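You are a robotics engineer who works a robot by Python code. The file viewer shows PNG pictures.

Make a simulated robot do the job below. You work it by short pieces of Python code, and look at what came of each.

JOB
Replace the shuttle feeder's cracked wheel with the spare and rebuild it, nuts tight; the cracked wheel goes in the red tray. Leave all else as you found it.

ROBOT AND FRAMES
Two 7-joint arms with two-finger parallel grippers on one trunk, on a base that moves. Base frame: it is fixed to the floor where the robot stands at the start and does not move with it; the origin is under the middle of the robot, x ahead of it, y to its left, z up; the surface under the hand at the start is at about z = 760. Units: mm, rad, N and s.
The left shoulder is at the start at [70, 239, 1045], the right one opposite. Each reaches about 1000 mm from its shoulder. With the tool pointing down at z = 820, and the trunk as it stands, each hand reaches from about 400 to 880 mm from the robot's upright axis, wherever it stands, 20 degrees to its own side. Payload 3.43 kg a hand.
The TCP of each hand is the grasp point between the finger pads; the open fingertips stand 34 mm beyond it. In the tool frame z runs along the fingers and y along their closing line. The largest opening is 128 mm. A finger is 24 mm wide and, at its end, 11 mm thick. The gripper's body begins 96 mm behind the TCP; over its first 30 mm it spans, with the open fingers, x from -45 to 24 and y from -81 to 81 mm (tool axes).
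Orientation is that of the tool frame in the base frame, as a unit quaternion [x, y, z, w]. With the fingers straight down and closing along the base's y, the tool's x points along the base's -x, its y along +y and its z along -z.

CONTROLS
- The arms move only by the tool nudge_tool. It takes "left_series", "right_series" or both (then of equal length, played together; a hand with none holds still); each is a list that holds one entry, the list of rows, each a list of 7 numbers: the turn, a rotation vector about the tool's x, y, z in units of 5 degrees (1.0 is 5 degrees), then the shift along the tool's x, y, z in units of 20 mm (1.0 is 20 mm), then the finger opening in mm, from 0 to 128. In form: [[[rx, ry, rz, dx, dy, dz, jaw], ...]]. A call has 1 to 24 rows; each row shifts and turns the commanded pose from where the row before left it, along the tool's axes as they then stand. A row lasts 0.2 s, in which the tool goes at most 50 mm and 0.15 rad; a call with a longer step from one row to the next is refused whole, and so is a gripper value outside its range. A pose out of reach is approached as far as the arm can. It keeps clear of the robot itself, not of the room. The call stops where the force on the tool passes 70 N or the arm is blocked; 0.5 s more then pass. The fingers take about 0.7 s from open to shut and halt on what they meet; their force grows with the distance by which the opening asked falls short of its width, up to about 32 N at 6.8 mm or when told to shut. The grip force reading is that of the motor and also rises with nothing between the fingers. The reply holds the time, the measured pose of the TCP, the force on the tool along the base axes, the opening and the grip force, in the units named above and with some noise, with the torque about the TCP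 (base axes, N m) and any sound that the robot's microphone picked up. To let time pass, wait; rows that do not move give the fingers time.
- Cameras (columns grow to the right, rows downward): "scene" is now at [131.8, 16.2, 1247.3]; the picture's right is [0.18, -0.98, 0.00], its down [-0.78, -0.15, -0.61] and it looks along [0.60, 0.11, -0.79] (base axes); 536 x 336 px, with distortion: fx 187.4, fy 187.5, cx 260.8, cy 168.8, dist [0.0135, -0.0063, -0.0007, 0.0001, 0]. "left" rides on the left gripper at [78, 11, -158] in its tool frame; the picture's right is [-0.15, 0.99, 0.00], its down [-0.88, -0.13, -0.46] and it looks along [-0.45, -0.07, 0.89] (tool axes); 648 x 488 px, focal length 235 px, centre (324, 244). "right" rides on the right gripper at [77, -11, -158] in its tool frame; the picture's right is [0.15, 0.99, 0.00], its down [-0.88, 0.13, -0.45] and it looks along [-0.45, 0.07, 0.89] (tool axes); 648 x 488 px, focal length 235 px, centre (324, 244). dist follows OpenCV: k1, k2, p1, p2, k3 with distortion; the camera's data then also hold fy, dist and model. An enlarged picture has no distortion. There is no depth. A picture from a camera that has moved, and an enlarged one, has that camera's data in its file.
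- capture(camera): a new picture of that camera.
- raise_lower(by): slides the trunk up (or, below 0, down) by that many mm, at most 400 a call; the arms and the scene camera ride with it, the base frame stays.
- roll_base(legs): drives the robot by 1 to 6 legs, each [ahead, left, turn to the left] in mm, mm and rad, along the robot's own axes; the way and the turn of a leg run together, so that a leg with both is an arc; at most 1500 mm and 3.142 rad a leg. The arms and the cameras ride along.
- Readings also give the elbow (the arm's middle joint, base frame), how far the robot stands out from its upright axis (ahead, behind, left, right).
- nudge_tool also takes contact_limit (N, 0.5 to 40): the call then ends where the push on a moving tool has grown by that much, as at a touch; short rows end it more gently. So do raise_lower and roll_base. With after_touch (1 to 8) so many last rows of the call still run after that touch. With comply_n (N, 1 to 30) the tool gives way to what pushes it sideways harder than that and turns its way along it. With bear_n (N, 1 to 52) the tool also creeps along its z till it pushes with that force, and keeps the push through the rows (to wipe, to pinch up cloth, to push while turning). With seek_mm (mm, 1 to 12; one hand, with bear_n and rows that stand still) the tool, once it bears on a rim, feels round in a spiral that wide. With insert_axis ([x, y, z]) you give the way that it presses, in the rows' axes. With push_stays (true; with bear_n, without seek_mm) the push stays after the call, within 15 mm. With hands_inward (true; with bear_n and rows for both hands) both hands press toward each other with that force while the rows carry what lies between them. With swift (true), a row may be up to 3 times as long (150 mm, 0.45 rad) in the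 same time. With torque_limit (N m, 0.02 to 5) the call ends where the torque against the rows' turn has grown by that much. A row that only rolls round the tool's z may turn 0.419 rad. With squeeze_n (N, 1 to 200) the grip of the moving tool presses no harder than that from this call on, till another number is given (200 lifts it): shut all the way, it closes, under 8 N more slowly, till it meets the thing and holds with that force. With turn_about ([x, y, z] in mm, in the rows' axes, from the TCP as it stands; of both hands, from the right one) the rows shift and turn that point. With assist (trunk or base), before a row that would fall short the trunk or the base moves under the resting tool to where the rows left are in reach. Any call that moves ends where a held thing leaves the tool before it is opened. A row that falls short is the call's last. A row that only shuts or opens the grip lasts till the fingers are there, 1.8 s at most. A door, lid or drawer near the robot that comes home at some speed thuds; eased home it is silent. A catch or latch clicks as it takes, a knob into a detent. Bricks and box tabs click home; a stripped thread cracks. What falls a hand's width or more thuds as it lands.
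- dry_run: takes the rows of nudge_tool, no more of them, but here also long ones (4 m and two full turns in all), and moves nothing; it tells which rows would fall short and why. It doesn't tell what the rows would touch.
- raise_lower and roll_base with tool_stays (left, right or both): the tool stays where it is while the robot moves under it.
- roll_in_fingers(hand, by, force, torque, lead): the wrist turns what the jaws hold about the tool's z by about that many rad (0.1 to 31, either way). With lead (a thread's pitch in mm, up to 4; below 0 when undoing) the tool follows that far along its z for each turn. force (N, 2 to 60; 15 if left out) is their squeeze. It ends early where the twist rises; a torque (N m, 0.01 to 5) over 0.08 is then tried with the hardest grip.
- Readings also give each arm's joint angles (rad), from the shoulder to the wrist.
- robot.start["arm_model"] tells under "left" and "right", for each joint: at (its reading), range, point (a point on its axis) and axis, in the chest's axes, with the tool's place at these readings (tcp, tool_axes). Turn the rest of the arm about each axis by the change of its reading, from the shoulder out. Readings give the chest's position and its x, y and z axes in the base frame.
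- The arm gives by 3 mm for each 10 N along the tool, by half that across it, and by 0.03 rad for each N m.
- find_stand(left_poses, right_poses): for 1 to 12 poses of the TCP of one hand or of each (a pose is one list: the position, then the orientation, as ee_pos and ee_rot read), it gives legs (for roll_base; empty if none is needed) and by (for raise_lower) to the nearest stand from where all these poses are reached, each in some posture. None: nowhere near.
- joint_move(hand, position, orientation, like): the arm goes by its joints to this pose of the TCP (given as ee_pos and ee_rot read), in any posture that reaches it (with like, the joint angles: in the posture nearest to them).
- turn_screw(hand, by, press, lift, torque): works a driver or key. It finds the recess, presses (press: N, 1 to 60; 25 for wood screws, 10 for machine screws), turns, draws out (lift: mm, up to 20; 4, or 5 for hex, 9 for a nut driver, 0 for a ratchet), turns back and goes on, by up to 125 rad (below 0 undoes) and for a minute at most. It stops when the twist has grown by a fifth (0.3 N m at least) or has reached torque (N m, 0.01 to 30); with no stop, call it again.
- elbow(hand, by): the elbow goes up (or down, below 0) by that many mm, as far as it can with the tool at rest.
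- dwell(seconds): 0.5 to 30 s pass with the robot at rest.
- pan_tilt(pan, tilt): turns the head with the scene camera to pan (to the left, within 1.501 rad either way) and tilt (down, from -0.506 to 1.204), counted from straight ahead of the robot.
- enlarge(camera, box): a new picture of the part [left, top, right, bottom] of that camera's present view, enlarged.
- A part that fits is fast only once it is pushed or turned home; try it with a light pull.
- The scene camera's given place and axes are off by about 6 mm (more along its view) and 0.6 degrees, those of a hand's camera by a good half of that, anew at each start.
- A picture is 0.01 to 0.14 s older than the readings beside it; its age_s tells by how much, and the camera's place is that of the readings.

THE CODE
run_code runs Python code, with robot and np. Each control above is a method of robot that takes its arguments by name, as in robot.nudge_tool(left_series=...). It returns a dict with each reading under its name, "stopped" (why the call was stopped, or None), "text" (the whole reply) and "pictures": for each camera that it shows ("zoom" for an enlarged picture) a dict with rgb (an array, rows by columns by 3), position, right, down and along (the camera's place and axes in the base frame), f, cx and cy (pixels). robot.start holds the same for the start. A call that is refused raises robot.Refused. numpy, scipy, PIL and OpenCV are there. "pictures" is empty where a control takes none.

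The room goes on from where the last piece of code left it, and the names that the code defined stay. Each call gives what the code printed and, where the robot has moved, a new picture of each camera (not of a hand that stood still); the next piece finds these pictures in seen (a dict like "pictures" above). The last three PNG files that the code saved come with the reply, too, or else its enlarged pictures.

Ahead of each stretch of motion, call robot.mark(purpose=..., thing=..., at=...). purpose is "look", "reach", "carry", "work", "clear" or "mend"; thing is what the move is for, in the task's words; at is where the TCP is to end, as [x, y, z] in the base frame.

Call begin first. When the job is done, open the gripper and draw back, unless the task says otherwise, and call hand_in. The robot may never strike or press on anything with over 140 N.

Request:
begin()

```text
The code runs in /workdir/runs/start0.
t: 0.0
left_ee_pos: [562.2, 400.5, 982.5]
left_ee_rot: [0.001, 1.0, -0.001, -0.001]
left_ft_force: [-0.6, -0.7, 0.3]
left_wrist_torque: [0.0, 0.03, -0.01]
left_gripper_width: 127.9
left_finger_force: 0.0
left_joint angles: [1.623, 1.021, -1.162, 1.765, 1.691, -2.005, 0.777]
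left_elbow: [318.5, 589.4, 1071.5]
right_ee_pos: [360.1, -32.9, 990.2]
right_ee_rot: [0.0, 1.0, 0.0, -0.001]
right_ft_force: [0.2, 0.1, -0.2]
right_wrist_torque: [0.01, 0.01, -0.03]
right_gripper_width: 128.0
right_finger_force: 0.1
right_joint angles: [1.761, 0.3, -1.171, 2.258, 2.007, -1.794, 2.046]
right_elbow: [478.4, -339.8, 1133.8]
trunk travel left (down, up): [-525.0, 415.0]
robot x, y, heading: [-1.9, -3.0, 0.003]
stands out: [620.0, 299.0, 673.0, 416.0]
chest position: [4.1, 1.2, 1048.1]
chest axes: [[1.0, 0.0, -0.0039], [0.0, 1.0, -0.0014], [0.0039, 0.0014, 1.0]]
head pan, tilt: [0.185, 0.913]
at 0 s; pictures: scene, right, left
```

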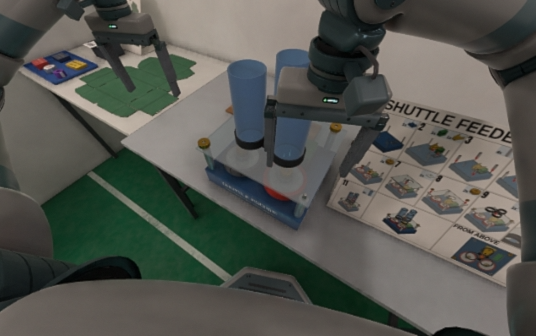

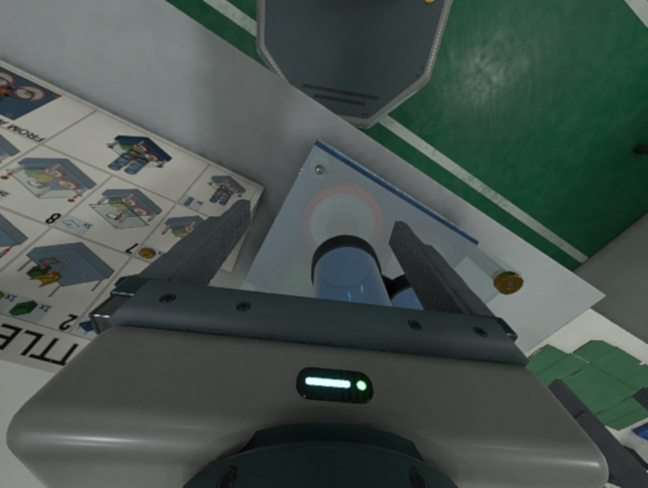

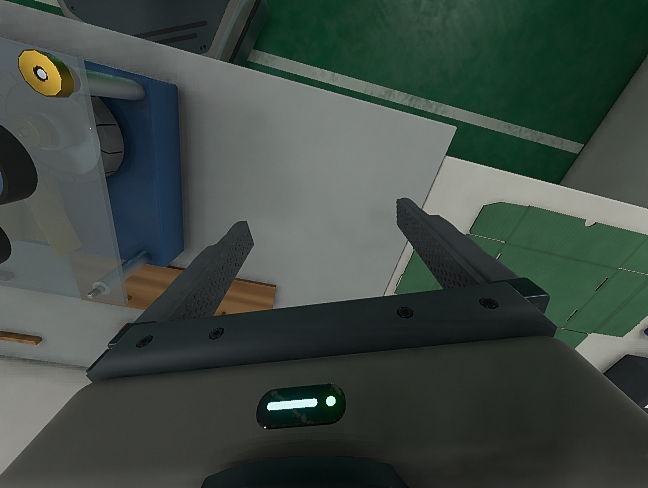

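```python
from PIL import Image
import json
print(robot.start.keys())
for k,v in robot.start['pictures'].items():
    print(k,{a:b for a,b in v.items() if a!='rgb'})
print(robot.start['arm_model'])
def save(p,name):
    Image.fromarray(p['rgb']).save(name)
r=robot.enlarge(camera='scene',box=[320,95,536,290]); save(r['pictures']['zoom'],'a.png'); print({a:b for a,b in r['pictures']['zoom'].items() if a!='rgb'}, r['pictures']['zoom']['rgb'].shape)
r=robot.enlarge(camera='scene',box=[180,40,370,240]); save(r['pictures']['zoom'],'b.png')
r=robot.enlarge(camera='right',box=[0,50,280,380]); save(r['pictures']['zoom'],'c.png')
```

```text
dict_keys(['stopped', 'text', 't', 'left_ee_pos', 'left_ee_rot', 'left_ft_force', 'left_wrist_torque', 'left_gripper_width', 'left_finger_force', 'left_joint angles', 'left_elbow', 'right_ee_pos', 'right_ee_rot', 'right_ft_force', 'right_wrist_torque', 'right_gripper_width', 'right_finger_force', 'right_joint angles', 'right_elbow', 'trunk travel left (down, up)', 'robot x, y, heading', 'stands out', 'chest position', 'chest axes', 'head pan, tilt', 'pictures', 'arm_model'])
scene {'position': array([ 131.8,   16.2, 1247.3]), 'right': array([ 1.845e-01, -9.828e-01,  6.000e-04]), 'down': array([-0.7802, -0.1468, -0.6081]), 'along': array([ 0.5977,  0.1117, -0.7939]), 'f': 187.4, 'cx': 260.8, 'cy': 168.8, 'fy': 187.5, 'dist': array([ 0.0135, -0.0063, -0.0007,  0.0001,  0.    ]), 'model': 'radial', 'age_s': 0.028}
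right {'position': array([ 282.5,  -45.5, 1149.8]), 'right': array([-1.455e-01,  9.893e-01,  4.000e-04]), 'down': array([0.8812, 0.1295, 0.4545]), 'along': array([ 0.4497,  0.0666, -0.8907]), 'f': 235.0, 'cx': 324.0, 'cy': 244.0, 'age_s': 0.028}
left {'position': array([ 483.4,  413.5, 1141.1]), 'right': array([ 0.1466,  0.9892, -0.002 ]), 'down': array([ 0.8816, -0.1297,  0.4539]), 'along': array([ 0.4487, -0.0683, -0.8911]), 'f': 235.0, 'cx': 324.0, 'cy': 244.0, 'age_s': 0.025}
{'left': {'at': [1.62281, 1.02032, -1.16309, 1.76488, 1.69105, -2.00608, 0.77632], 'range': [[-1.15192, 2.96706], [-0.40143, 2.56563], [-2.56563, 2.56563], [0.03491, 2.51327], [-2.86234, 2.86234], [-2.00713, 2.00713], [-3.00197, 3.00197]], 'point': [[66.0, 161.9, -3.7], [66.0, 238.0, -3.6], [133.1, 347.5, 0.3], [314.5, 587.4, 23.8], [405.4, 543.2, 73.3], [552.8, 397.6, 170.5], [553.2, 397.7, 115.5]], 'axis': [[0.0, -1.0, -0.0014], [-0.0558, -0.0014, 0.9984], [-0.5222, -0.8523, -0.0303], [0.3886, -0.2062, -0.898], [-0.6441, 0.6362, -0.4248], [-0.7007, -0.7134, -0.0059], [-0.0066, -0.0017, 1.0]], 'slides': [False, False, False, False, False, False, False], 'tcp': [554.4, 398.0, -65.5], 'tool_axes': [[-1.0, 0.0001, -0.0066], [0.0001, 1.0, 0.0017], [0.0066, 0.0017, -1.0]]}, 'right': {'at': [1.76034, 0.2995, -1.17077, 2.25933, 2.00678, -1.79367, 2.04605], 'range': [[-1.15192, 2.96706], [-0.40143, 2.56563], [-2.56563, 2.56563], [0.03491, 2.51327], [-2.86234, 2.86234], [-2.00713, 2.00713], [-3.00197, 3.00197]], 'point': [[66.0, -164.7, -4.1], [66.0, -240.9, -4.2], [186.5, -278.8, 19.3], [473.9, -338.7, 88.5], [453.3, -234.6, 125.9], [350.9, -36.2, 176.2], [351.3, -36.0, 121.2]], 'axis': [[0.0, -1.0, -0.0014], [0.1922, 0.0014, -0.9814], [0.9377, -0.2953, 0.1832], [-0.2898, -0.3734, 0.8812], [-0.4476, 0.8667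, 0.22], [0.8892, 0.4574, 0.0071], [0.0069, 0.0023, -1.0]], 'slides': [False, False, False, False, False, False, False], 'tcp': [352.5, -35.6, -59.8], 'tool_axes': [[-1.0, 0.0002, -0.0069], [0.0001, 1.0, 0.0023], [0.0069, 0.0023, -1.0]]}}
{'position': array([ 131.8,   16.2, 1247.3]), 'right': array([ 1.845e-01, -9.828e-01,  6.000e-04]), 'down': array([-0.7802, -0.1468, -0.6081]), 'along': array([ 0.5977,  0.1117, -0.7939]), 'f': 317.2, 'cx': 58.4, 'cy': 124.4, 'age_s': 0.028} (332, 536, 3)
at 0 s; pictures: a.png, b.png, c.png
```

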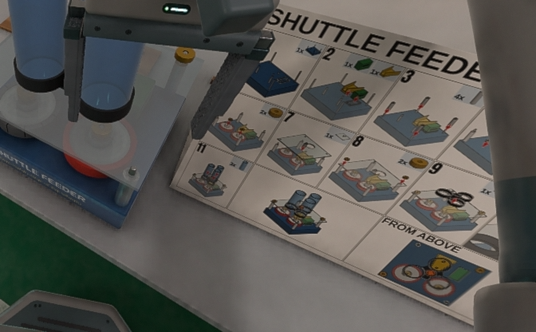

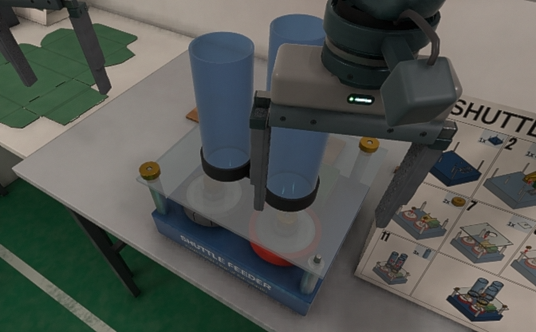

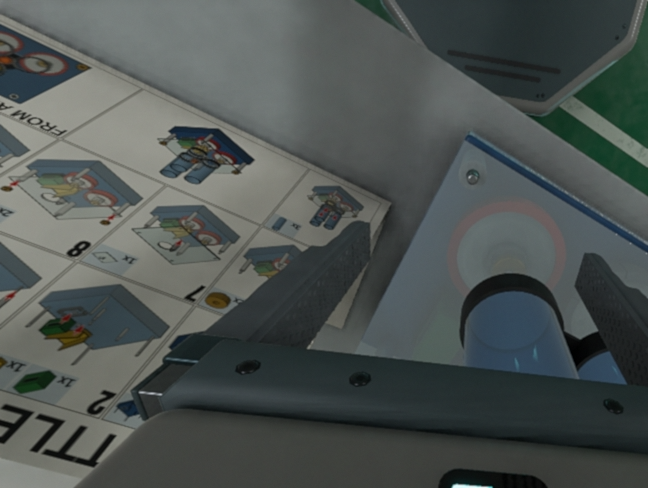

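```python
def Z(cam,box,name,scale=None):
    r=robot.enlarge(camera=cam,box=[int(b) for b in box]); p=r['pictures']['zoom']
    im=Image.fromarray(p['rgb'])
    if scale: im=im.resize((int(im.width*scale),int(im.height*scale)),Image.LANCZOS)
    im.save(name); return p
Z('scene',[370,100,470,165],'a.png',2)
Z('scene',[325,150,425,215],'b.png',2)
Z('scene',[425,140,525,205],'c.png',2)
```

```text
at 0 s; pictures: a.png, b.png, c.png
```

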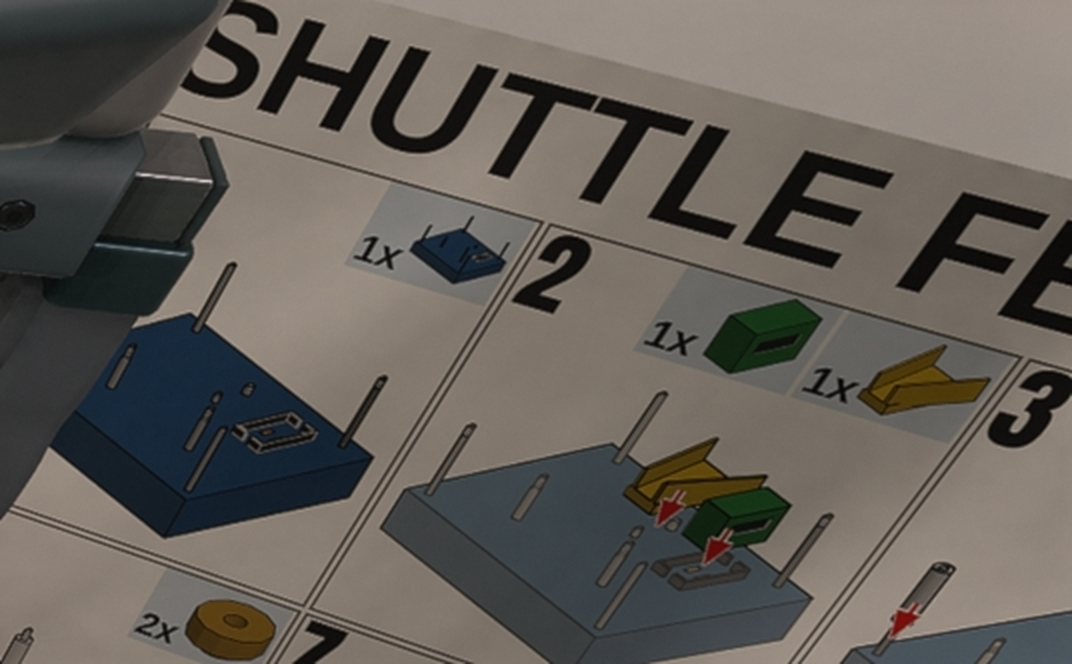

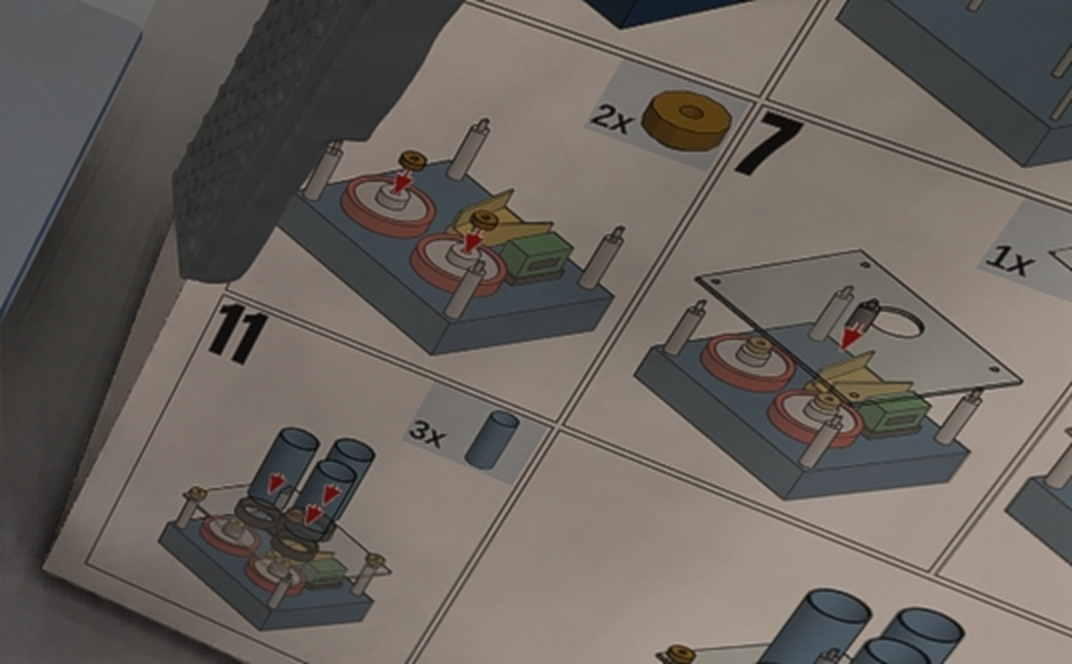

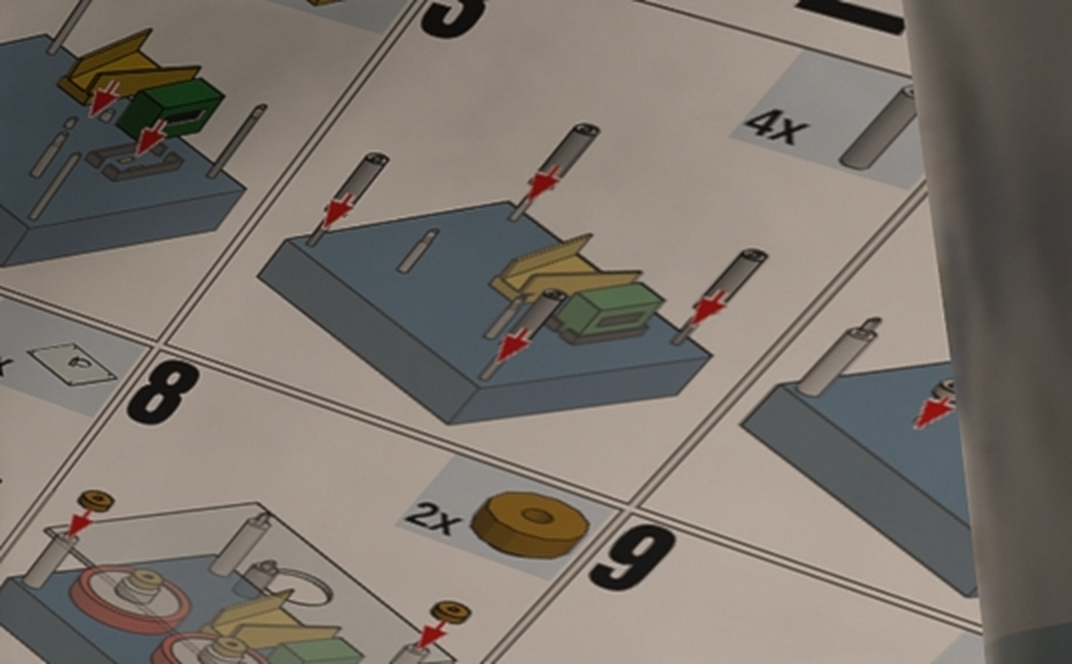

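```python
Z('scene',[330,185,430,250],'a.png',2)
Z('scene',[436,215,526,285],'b.png',2)
Z('scene',[190,120,340,235],'c.png',2)
```

```text
at 0 s; pictures: a.png, b.png, c.png
```

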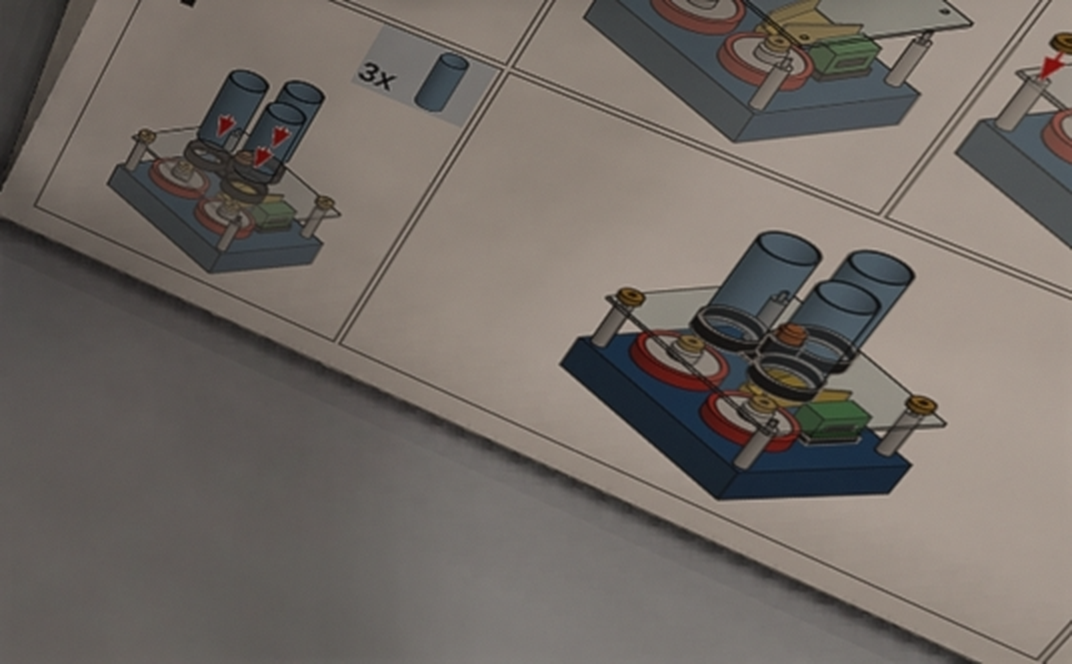

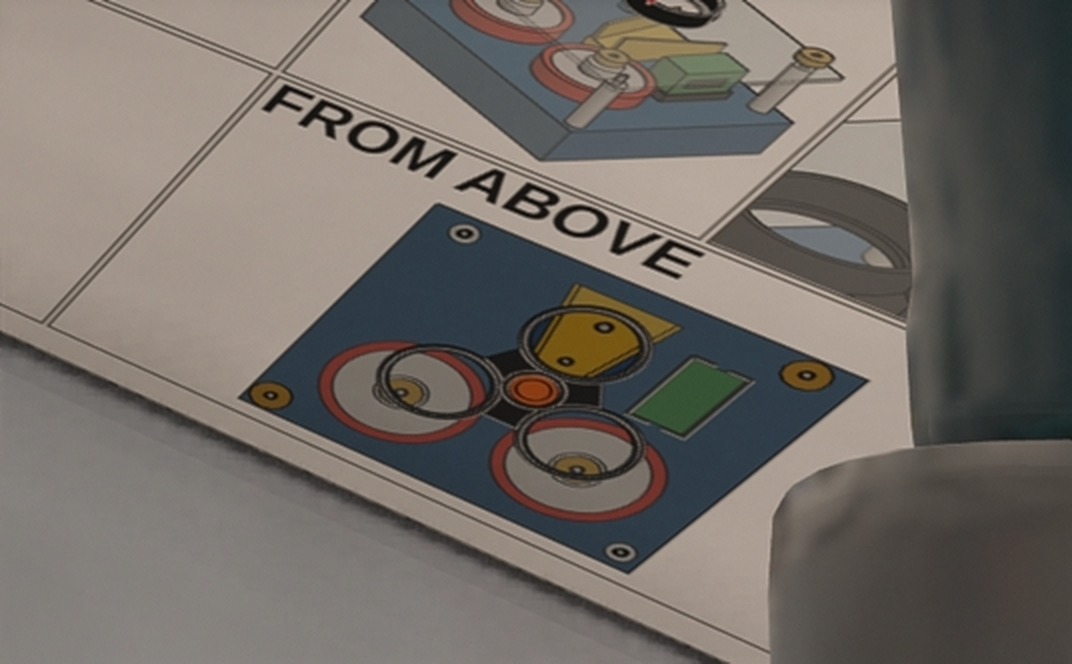

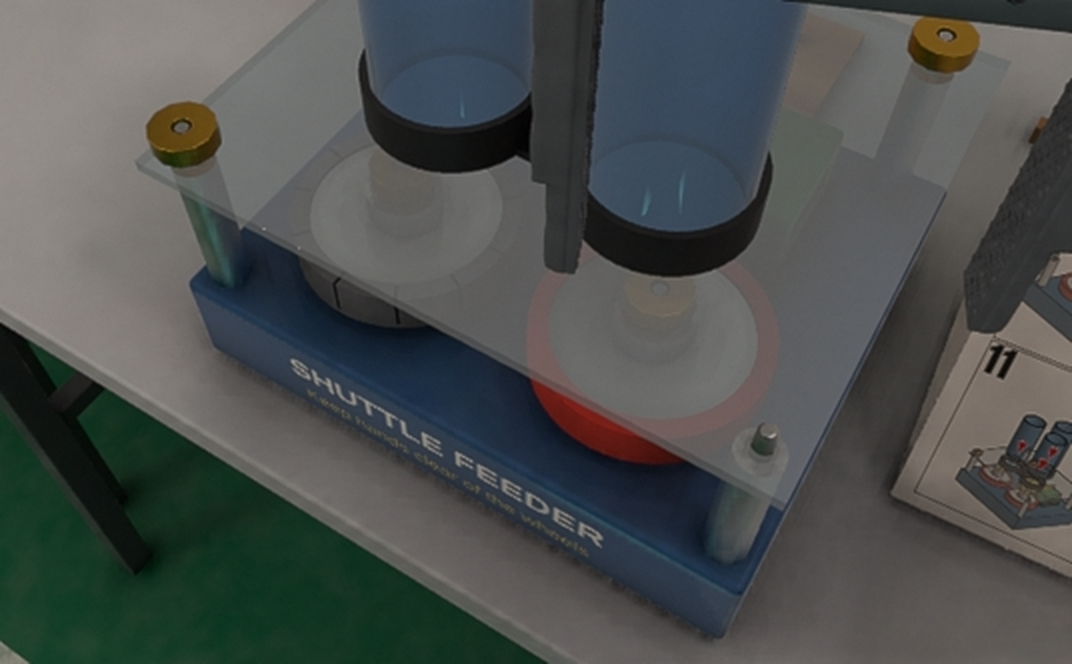

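```python
robot.mark(purpose='look',thing='spare wheel and red tray',at=[360,-33,990])
r=robot.pan_tilt(pan=-0.9,tilt=0.75)
print(r['text'])
```

```text
t: 1.7
left_ee_pos: [562.5, 400.3, 982.6]
left_ee_rot: [0.001, 1.0, -0.001, -0.001]
left_ft_force: [-0.4, 0.5, -0.5]
left_wrist_torque: [-0.03, 0.0, -0.02]
left_gripper_width: 127.9
left_finger_force: 0.1
left_joint angles: [1.623, 1.019, -1.162, 1.763, 1.691, -2.007, 0.775]
left_elbow: [318.5, 589.4, 1071.5]
right_ee_pos: [360.4, -33.1, 990.0]
right_ee_rot: [0.0, 1.0, -0.001, -0.001]
right_ft_force: [-0.1, 1.2, 0.2]
right_wrist_torque: [-0.02, 0.0, -0.04]
right_gripper_width: 128.0
right_finger_force: 0.1
right_joint angles: [1.759, 0.3, -1.171, 2.258, 2.007, -1.794, 2.046]
right_elbow: [478.4, -339.8, 1133.8]
trunk travel left (down, up): [-525.0, 415.0]
robot x, y, heading: [-1.9, -3.0, 0.003]
stands out: [621.0, 299.0, 672.0, 416.0]
chest position: [4.1, 1.2, 1048.1]
chest axes: [[1.0, 0.0, -0.0039], [0.0, 1.0, -0.0014], [0.0039, 0.0014, 1.0]]
head pan, tilt: [-0.901, 0.749]
at 2 s; pictures: scene
```

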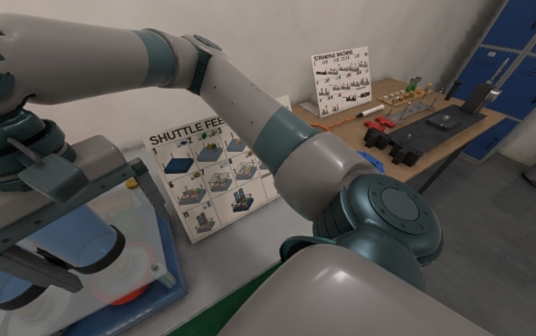

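```python
Z('scene',[230,60,430,200],'a.png',2)
Z('left',[0,20,300,360],'b.png',1.5)
r=robot.pan_tilt(pan=0.7,tilt=0.75)
```

```text
at 4 s; pictures: scene, a.png, b.png
```

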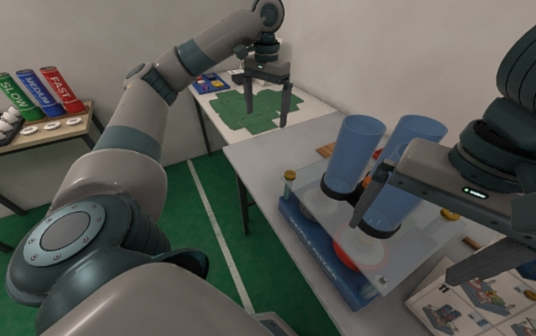

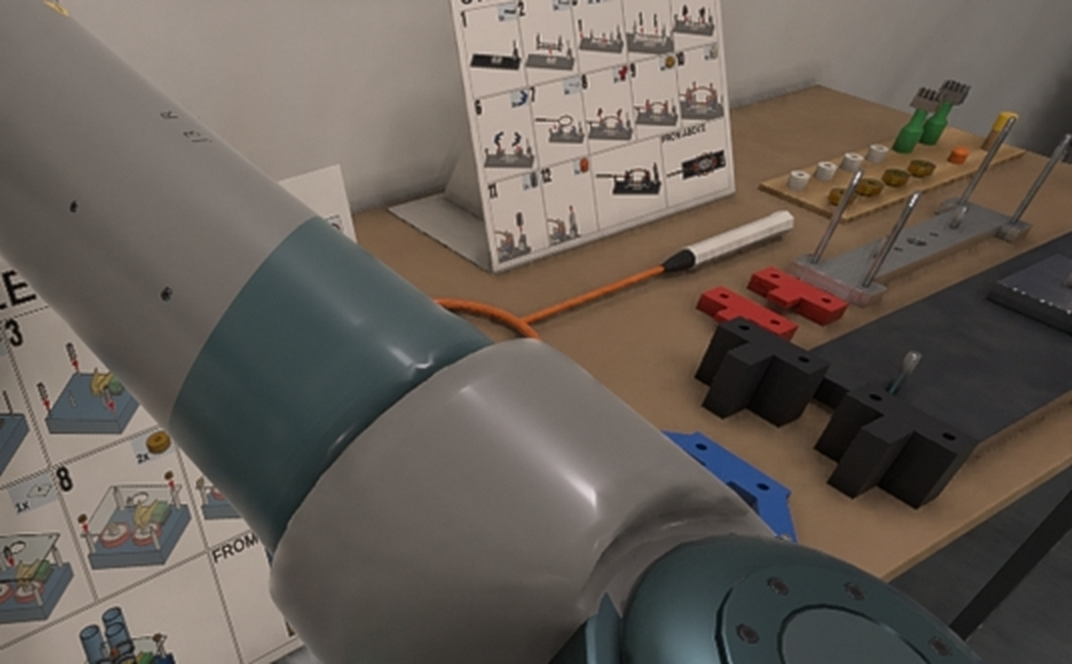

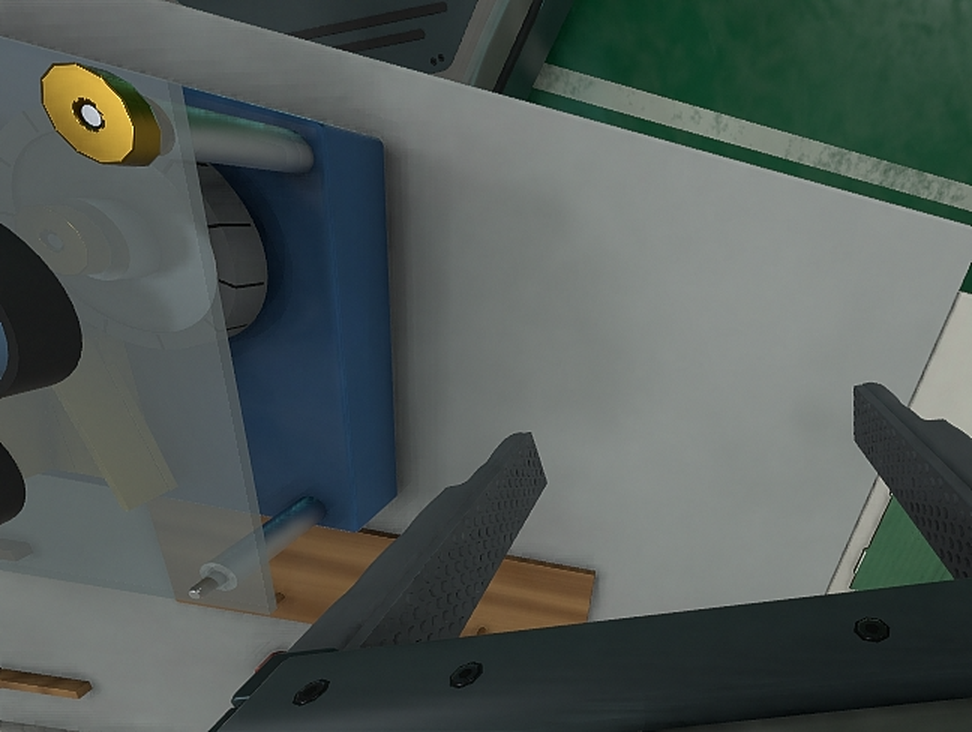

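```python
p1=Z('scene',[300,100,460,240],'a.png',2)
p2=Z('scene',[400,180,536,320],'b.png',2)
import cv2
def ray(p,u,v):
    if 'dist' in p and p.get('dist') is not None and len(p['dist']):
        K=np.array([[p['f'],0,p['cx']],[0,p.get('fy',p['f']),p['cy']],[0,0,1]])
        x,y=cv2.undistortPoints(np.array([[[u,v]]],float),K,np.array(p['dist'])).ravel()
    else:
        x=(u-p['cx'])/p['f']; y=(v-p['cy'])/p['f']
    d=x*np.array(p['right'])+y*np.array(p['down'])+np.array(p['along'])
    return np.array(p['position'],float),d/np.linalg.norm(d)
def onz(p,u,v,z):
    o,d=ray(p,u,v); return o+d*(z-o[2])/d[2]
def proj(p,X):
    d=np.array(X,float)-p['position']
    x=d@p['right']/(d@p['along']); y=d@p['down']/(d@p['along'])
    if 'dist' in p and p.get('dist') is not None:
        k1,k2,p1,p2,k3=p['dist']; r2=x*x+y*y; s=1+k1*r2+k2*r2**2+k3*r2**3
        x,y=x*s+2*p1*x*y+p2*(r2+2*x*x), y*s+p1*(r2+2*y*y)+2*p2*x*y
    return np.array([p['cx']+p['f']*x,p['cy']+p.get('fy',p['f'])*y])
def tri(obs):
    A=np.zeros((3,3));b=np.zeros(3);rs=[]
    for p,u,v in obs:
        o,d=ray(p,u,v);M=np.eye(3)-np.outer(d,d);A+=M;b+=M@o;rs.append((o,d))
    X=np.linalg.solve(A,b)
    return X,[round(float(np.linalg.norm(np.cross(X-o,d))),1) for o,d in rs]
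np.set_printoptions(precision=1,suppress=True,linewidth=150)
S0=robot.start['pictures']['scene'];L0=robot.start['pictures']['left'];R0=robot.start['pictures']['right']
print('nutFL',tri([(S0,204,143),(L0,41,73),(R0,509,283)]))
print('stud FR',tri([(S0,304,197),(R0,320,169)]))
print('table corner',tri([(S0,121,141),(L0,456,126),(R0,606,296)]))
for uv in [(121,141),(300,256),(420,325),(228,72)]: print(onz(S0,*uv,760))
for uv in [(456,126),(250,66),(385,295),(276,286),(273,310),(140,263),(40,339),(0,335)]: print('L',uv,onz(L0,*uv,760))
for uv in [(606,296),(365,130),(170,0),(265,187)]: print('R',uv,onz(R0,*uv,760))
```

```text
nutFL (array([419.8, 205. , 923.6]), [7.0, 2.4, 6.8])
stud FR (array([322. , -38.8, 921.9]), [5.2, 5.2])
table corner (array([517.1, 597.6, 763.5]), [8.2, 4.4, 8.3])
[529.7 612.3 760. ]
[255.9 -56.9 760. ]
[ 171.8 -299.3  760. ]
[1110.  379.  760.]
L (456, 126) [513.5 601.5 760. ]
L (250, 66) [401.5 326.6 760. ]
L (385, 295) [809.2 490.5 760. ]
L (276, 286) [754.7 275.3 760. ]
L (273, 310) [815.2 254.  760. ]
L (140, 263) [664.5  32.2 760. ]
L (40, 339) [ 822.7 -297.8  760. ]
L (0, 335) [ 797.9 -379.3  760. ]
R (606, 296) [514.6 587.5 760. ]
R (365, 130) [281.4  16.4 760. ]
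R (170, 0) [ 176.7 -250.3  760. ]
R (265, 187) [ 388.6 -128.5  760. ]
at 4 s; pictures: a.png, b.png
```

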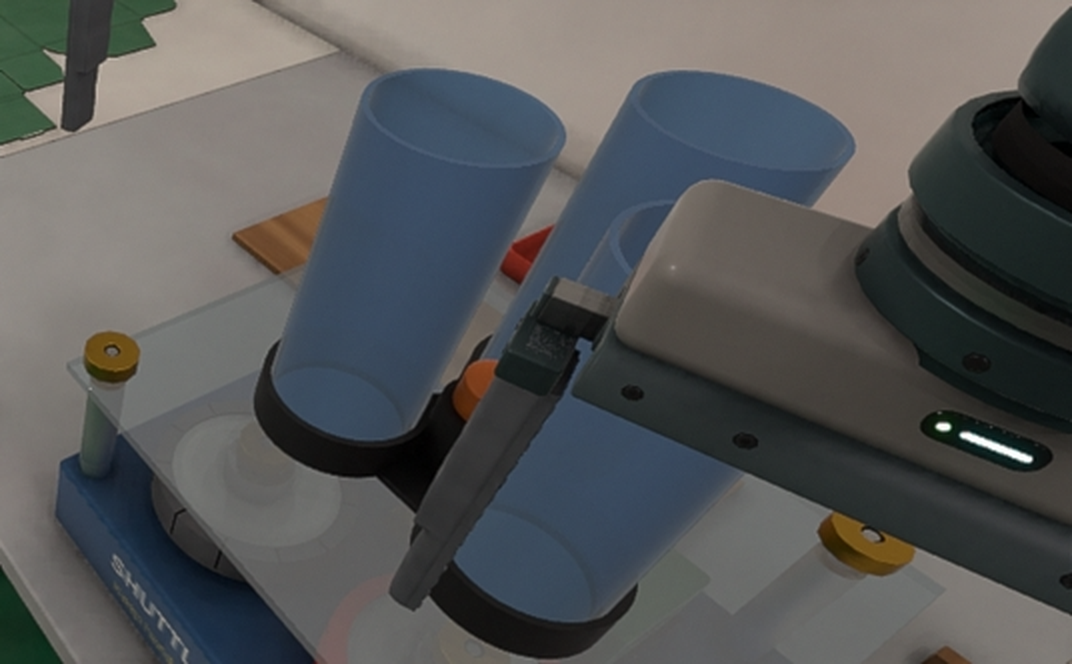

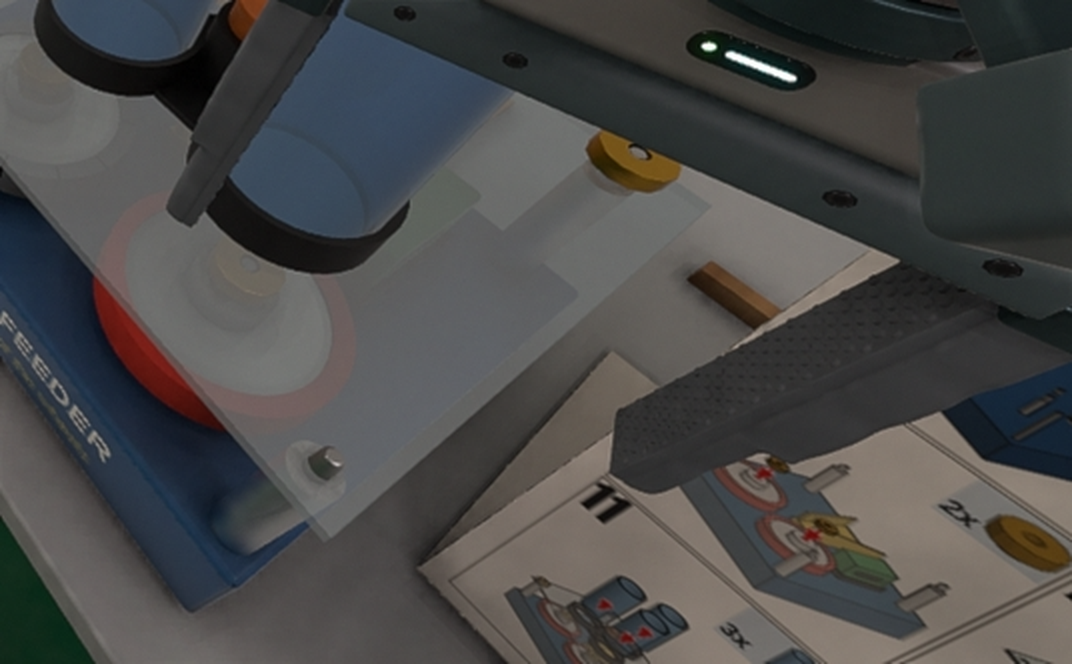

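```python
S1=seen['scene']
robot.mark(purpose='look',thing='shuttle feeder, spare wheel and red tray',at=[360,-33,1290])
r=robot.raise_lower(by=300)
r=robot.pan_tilt(pan=0.0,tilt=0.95)
print(r['text'])
```

```text
t: 9.5
left_ee_pos: [563.1, 401.0, 1282.0]
left_ee_rot: [0.001, 1.0, -0.001, -0.001]
left_ft_force: [0.8, 0.0, 0.6]
left_wrist_torque: [-0.04, -0.05, -0.01]
left_gripper_width: 127.9
left_finger_force: 0.1
left_joint angles: [1.623, 1.021, -1.164, 1.766, 1.693, -2.005, 0.777]
left_elbow: [317.6, 589.1, 1370.7]
right_ee_pos: [359.9, -32.1, 1290.9]
right_ee_rot: [0.0, 1.0, -0.001, -0.001]
right_ft_force: [-1.2, 0.4, -0.2]
right_wrist_torque: [0.01, 0.0, 0.01]
right_gripper_width: 128.0
right_finger_force: 0.0
right_joint angles: [1.761, 0.298, -1.169, 2.26, 2.009, -1.794, 2.049]
right_elbow: [477.0, -337.1, 1435.8]
trunk travel left (down, up): [-825.0, 115.0]
robot x, y, heading: [-1.9, -3.0, 0.003]
stands out: [621.0, 299.0, 673.0, 416.0]
chest position: [5.6, 1.7, 1349.6]
chest axes: [[1.0, 0.0, -0.0039], [0.0, 1.0, -0.0014], [0.0039, 0.0014, 1.0]]
head pan, tilt: [-0.002, 0.949]
at 9 s; pictures: scene, right, left
```

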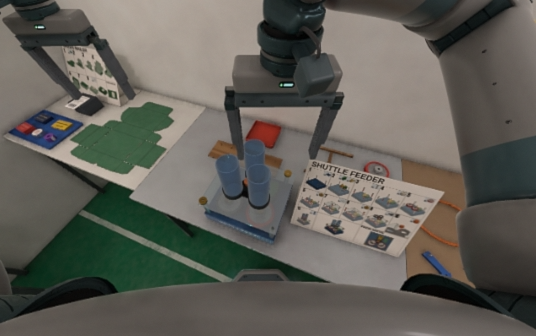

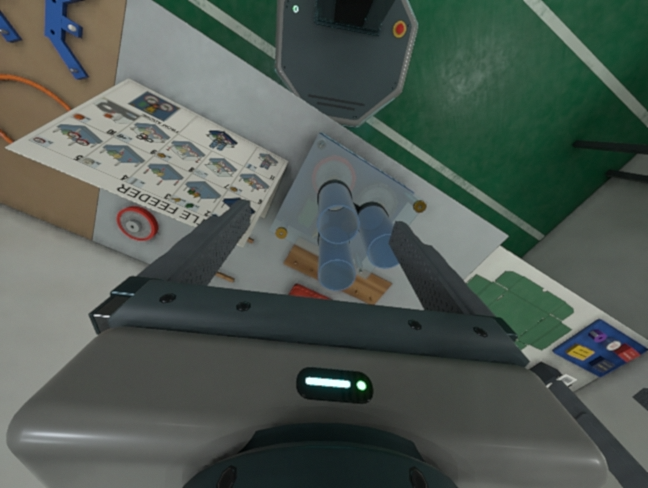

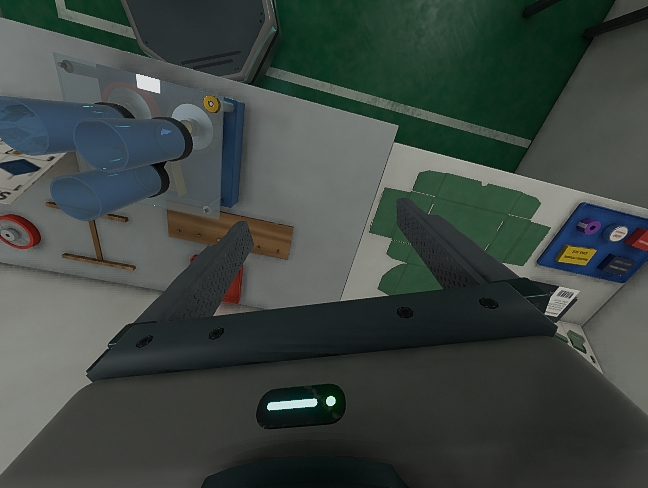

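```python
S2,L2,R2=seen['scene'],seen['left'],seen['right']
Z('scene',[360,175,450,235],'a.png',2)
Z('scene',[350,200,425,260],'b.png',2)
Z('left',[0,170,320,320],'c.png',2)
```

```text
at 9 s; pictures: a.png, b.png, c.png
```

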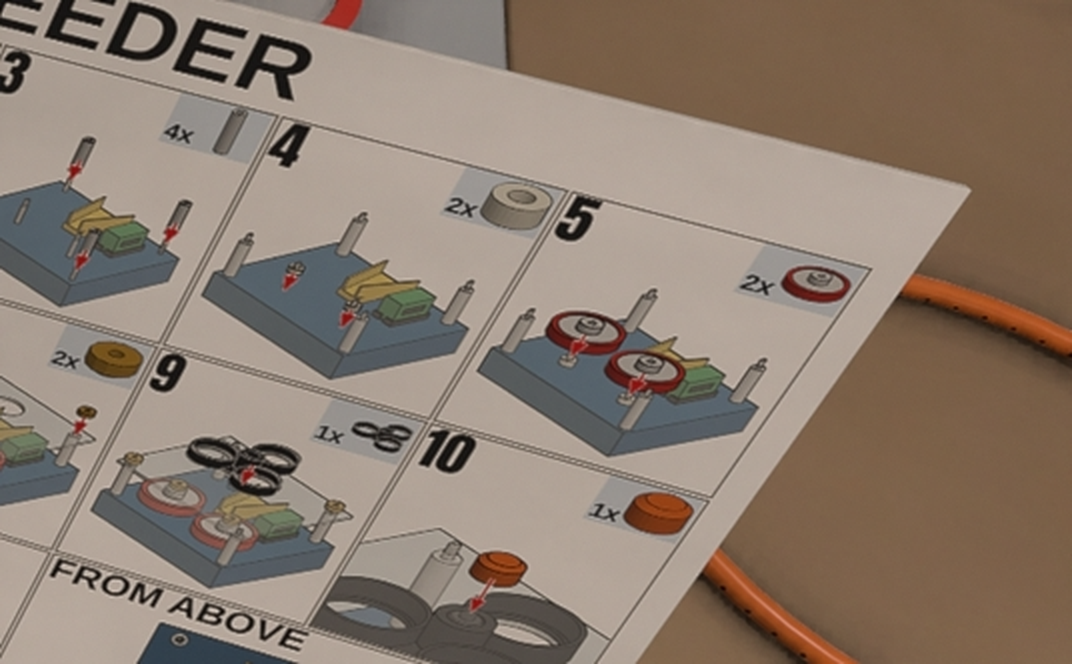

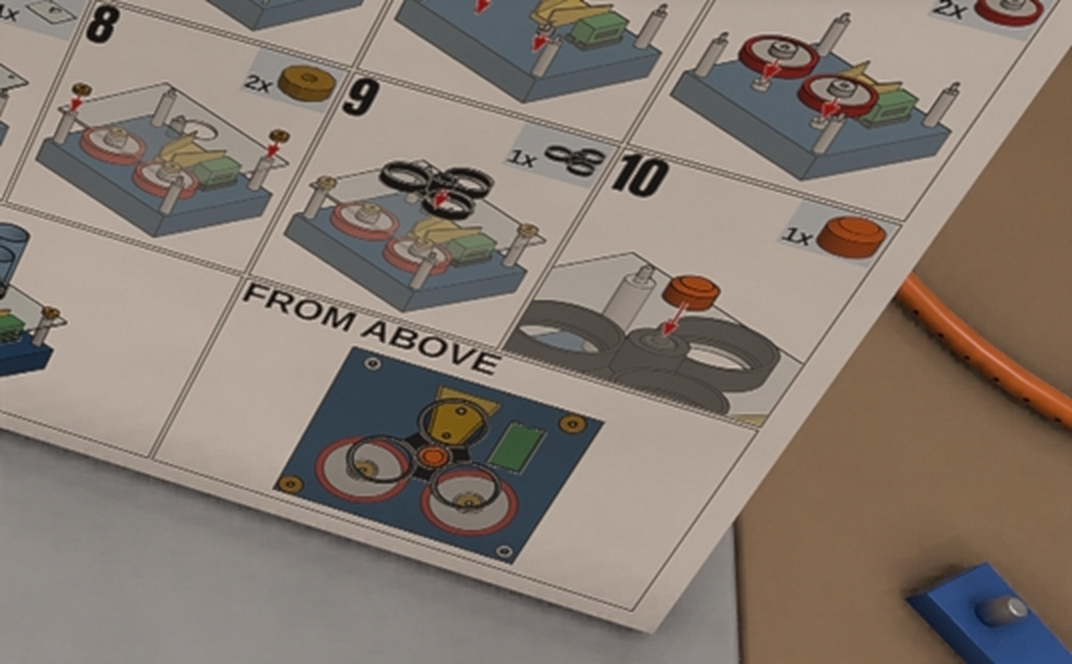

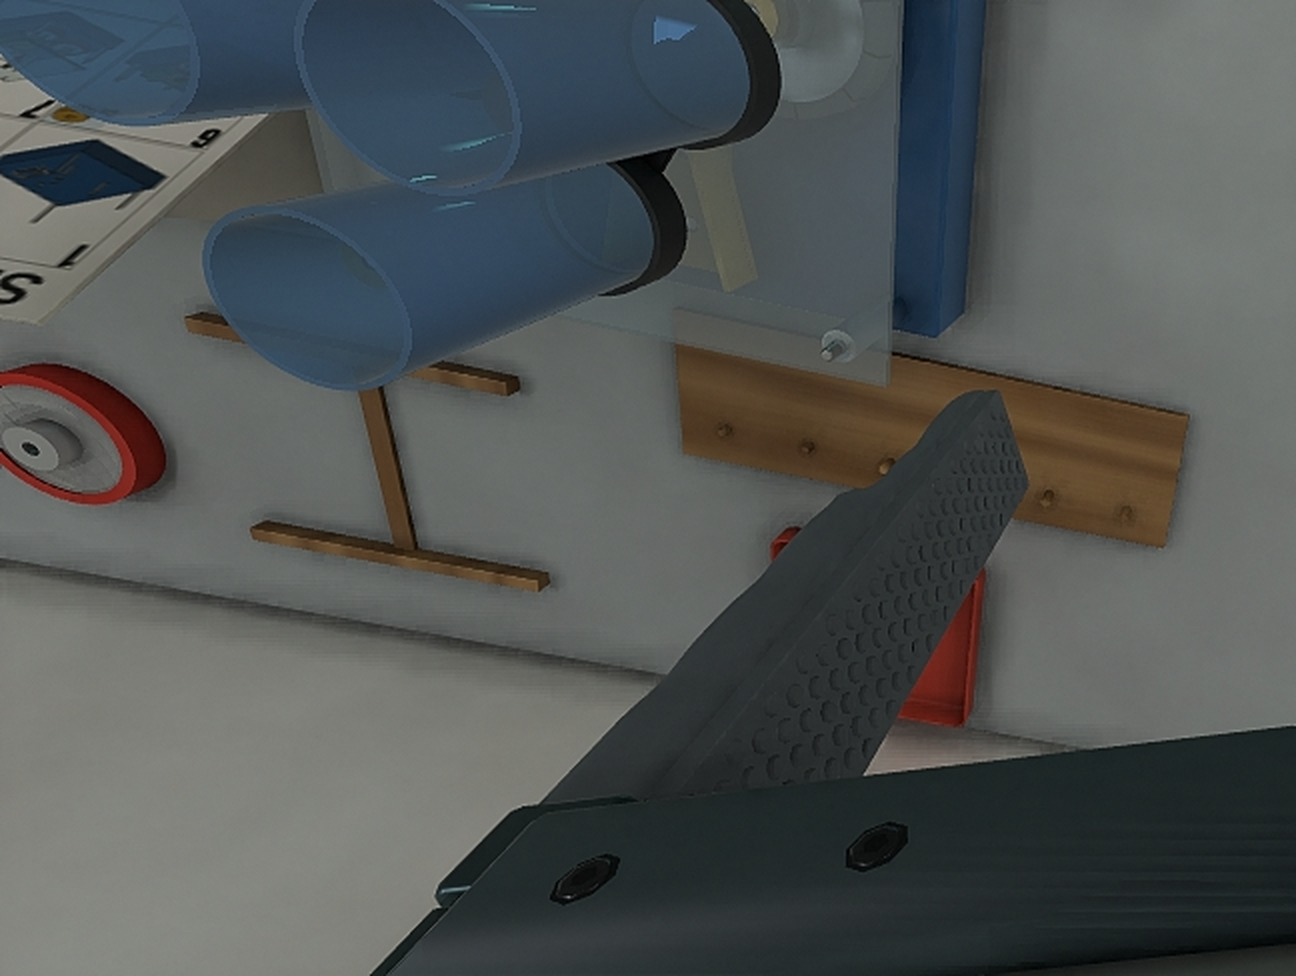

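```python
zs=Z('scene',[190,115,310,250],'a.png',2)
zr=Z('right',[260,120,440,310],'b.png',2)
zw=Z('right',[0,70,200,250],'c.png',2)
```

```text
at 9 s; pictures: a.png, b.png, c.png
```

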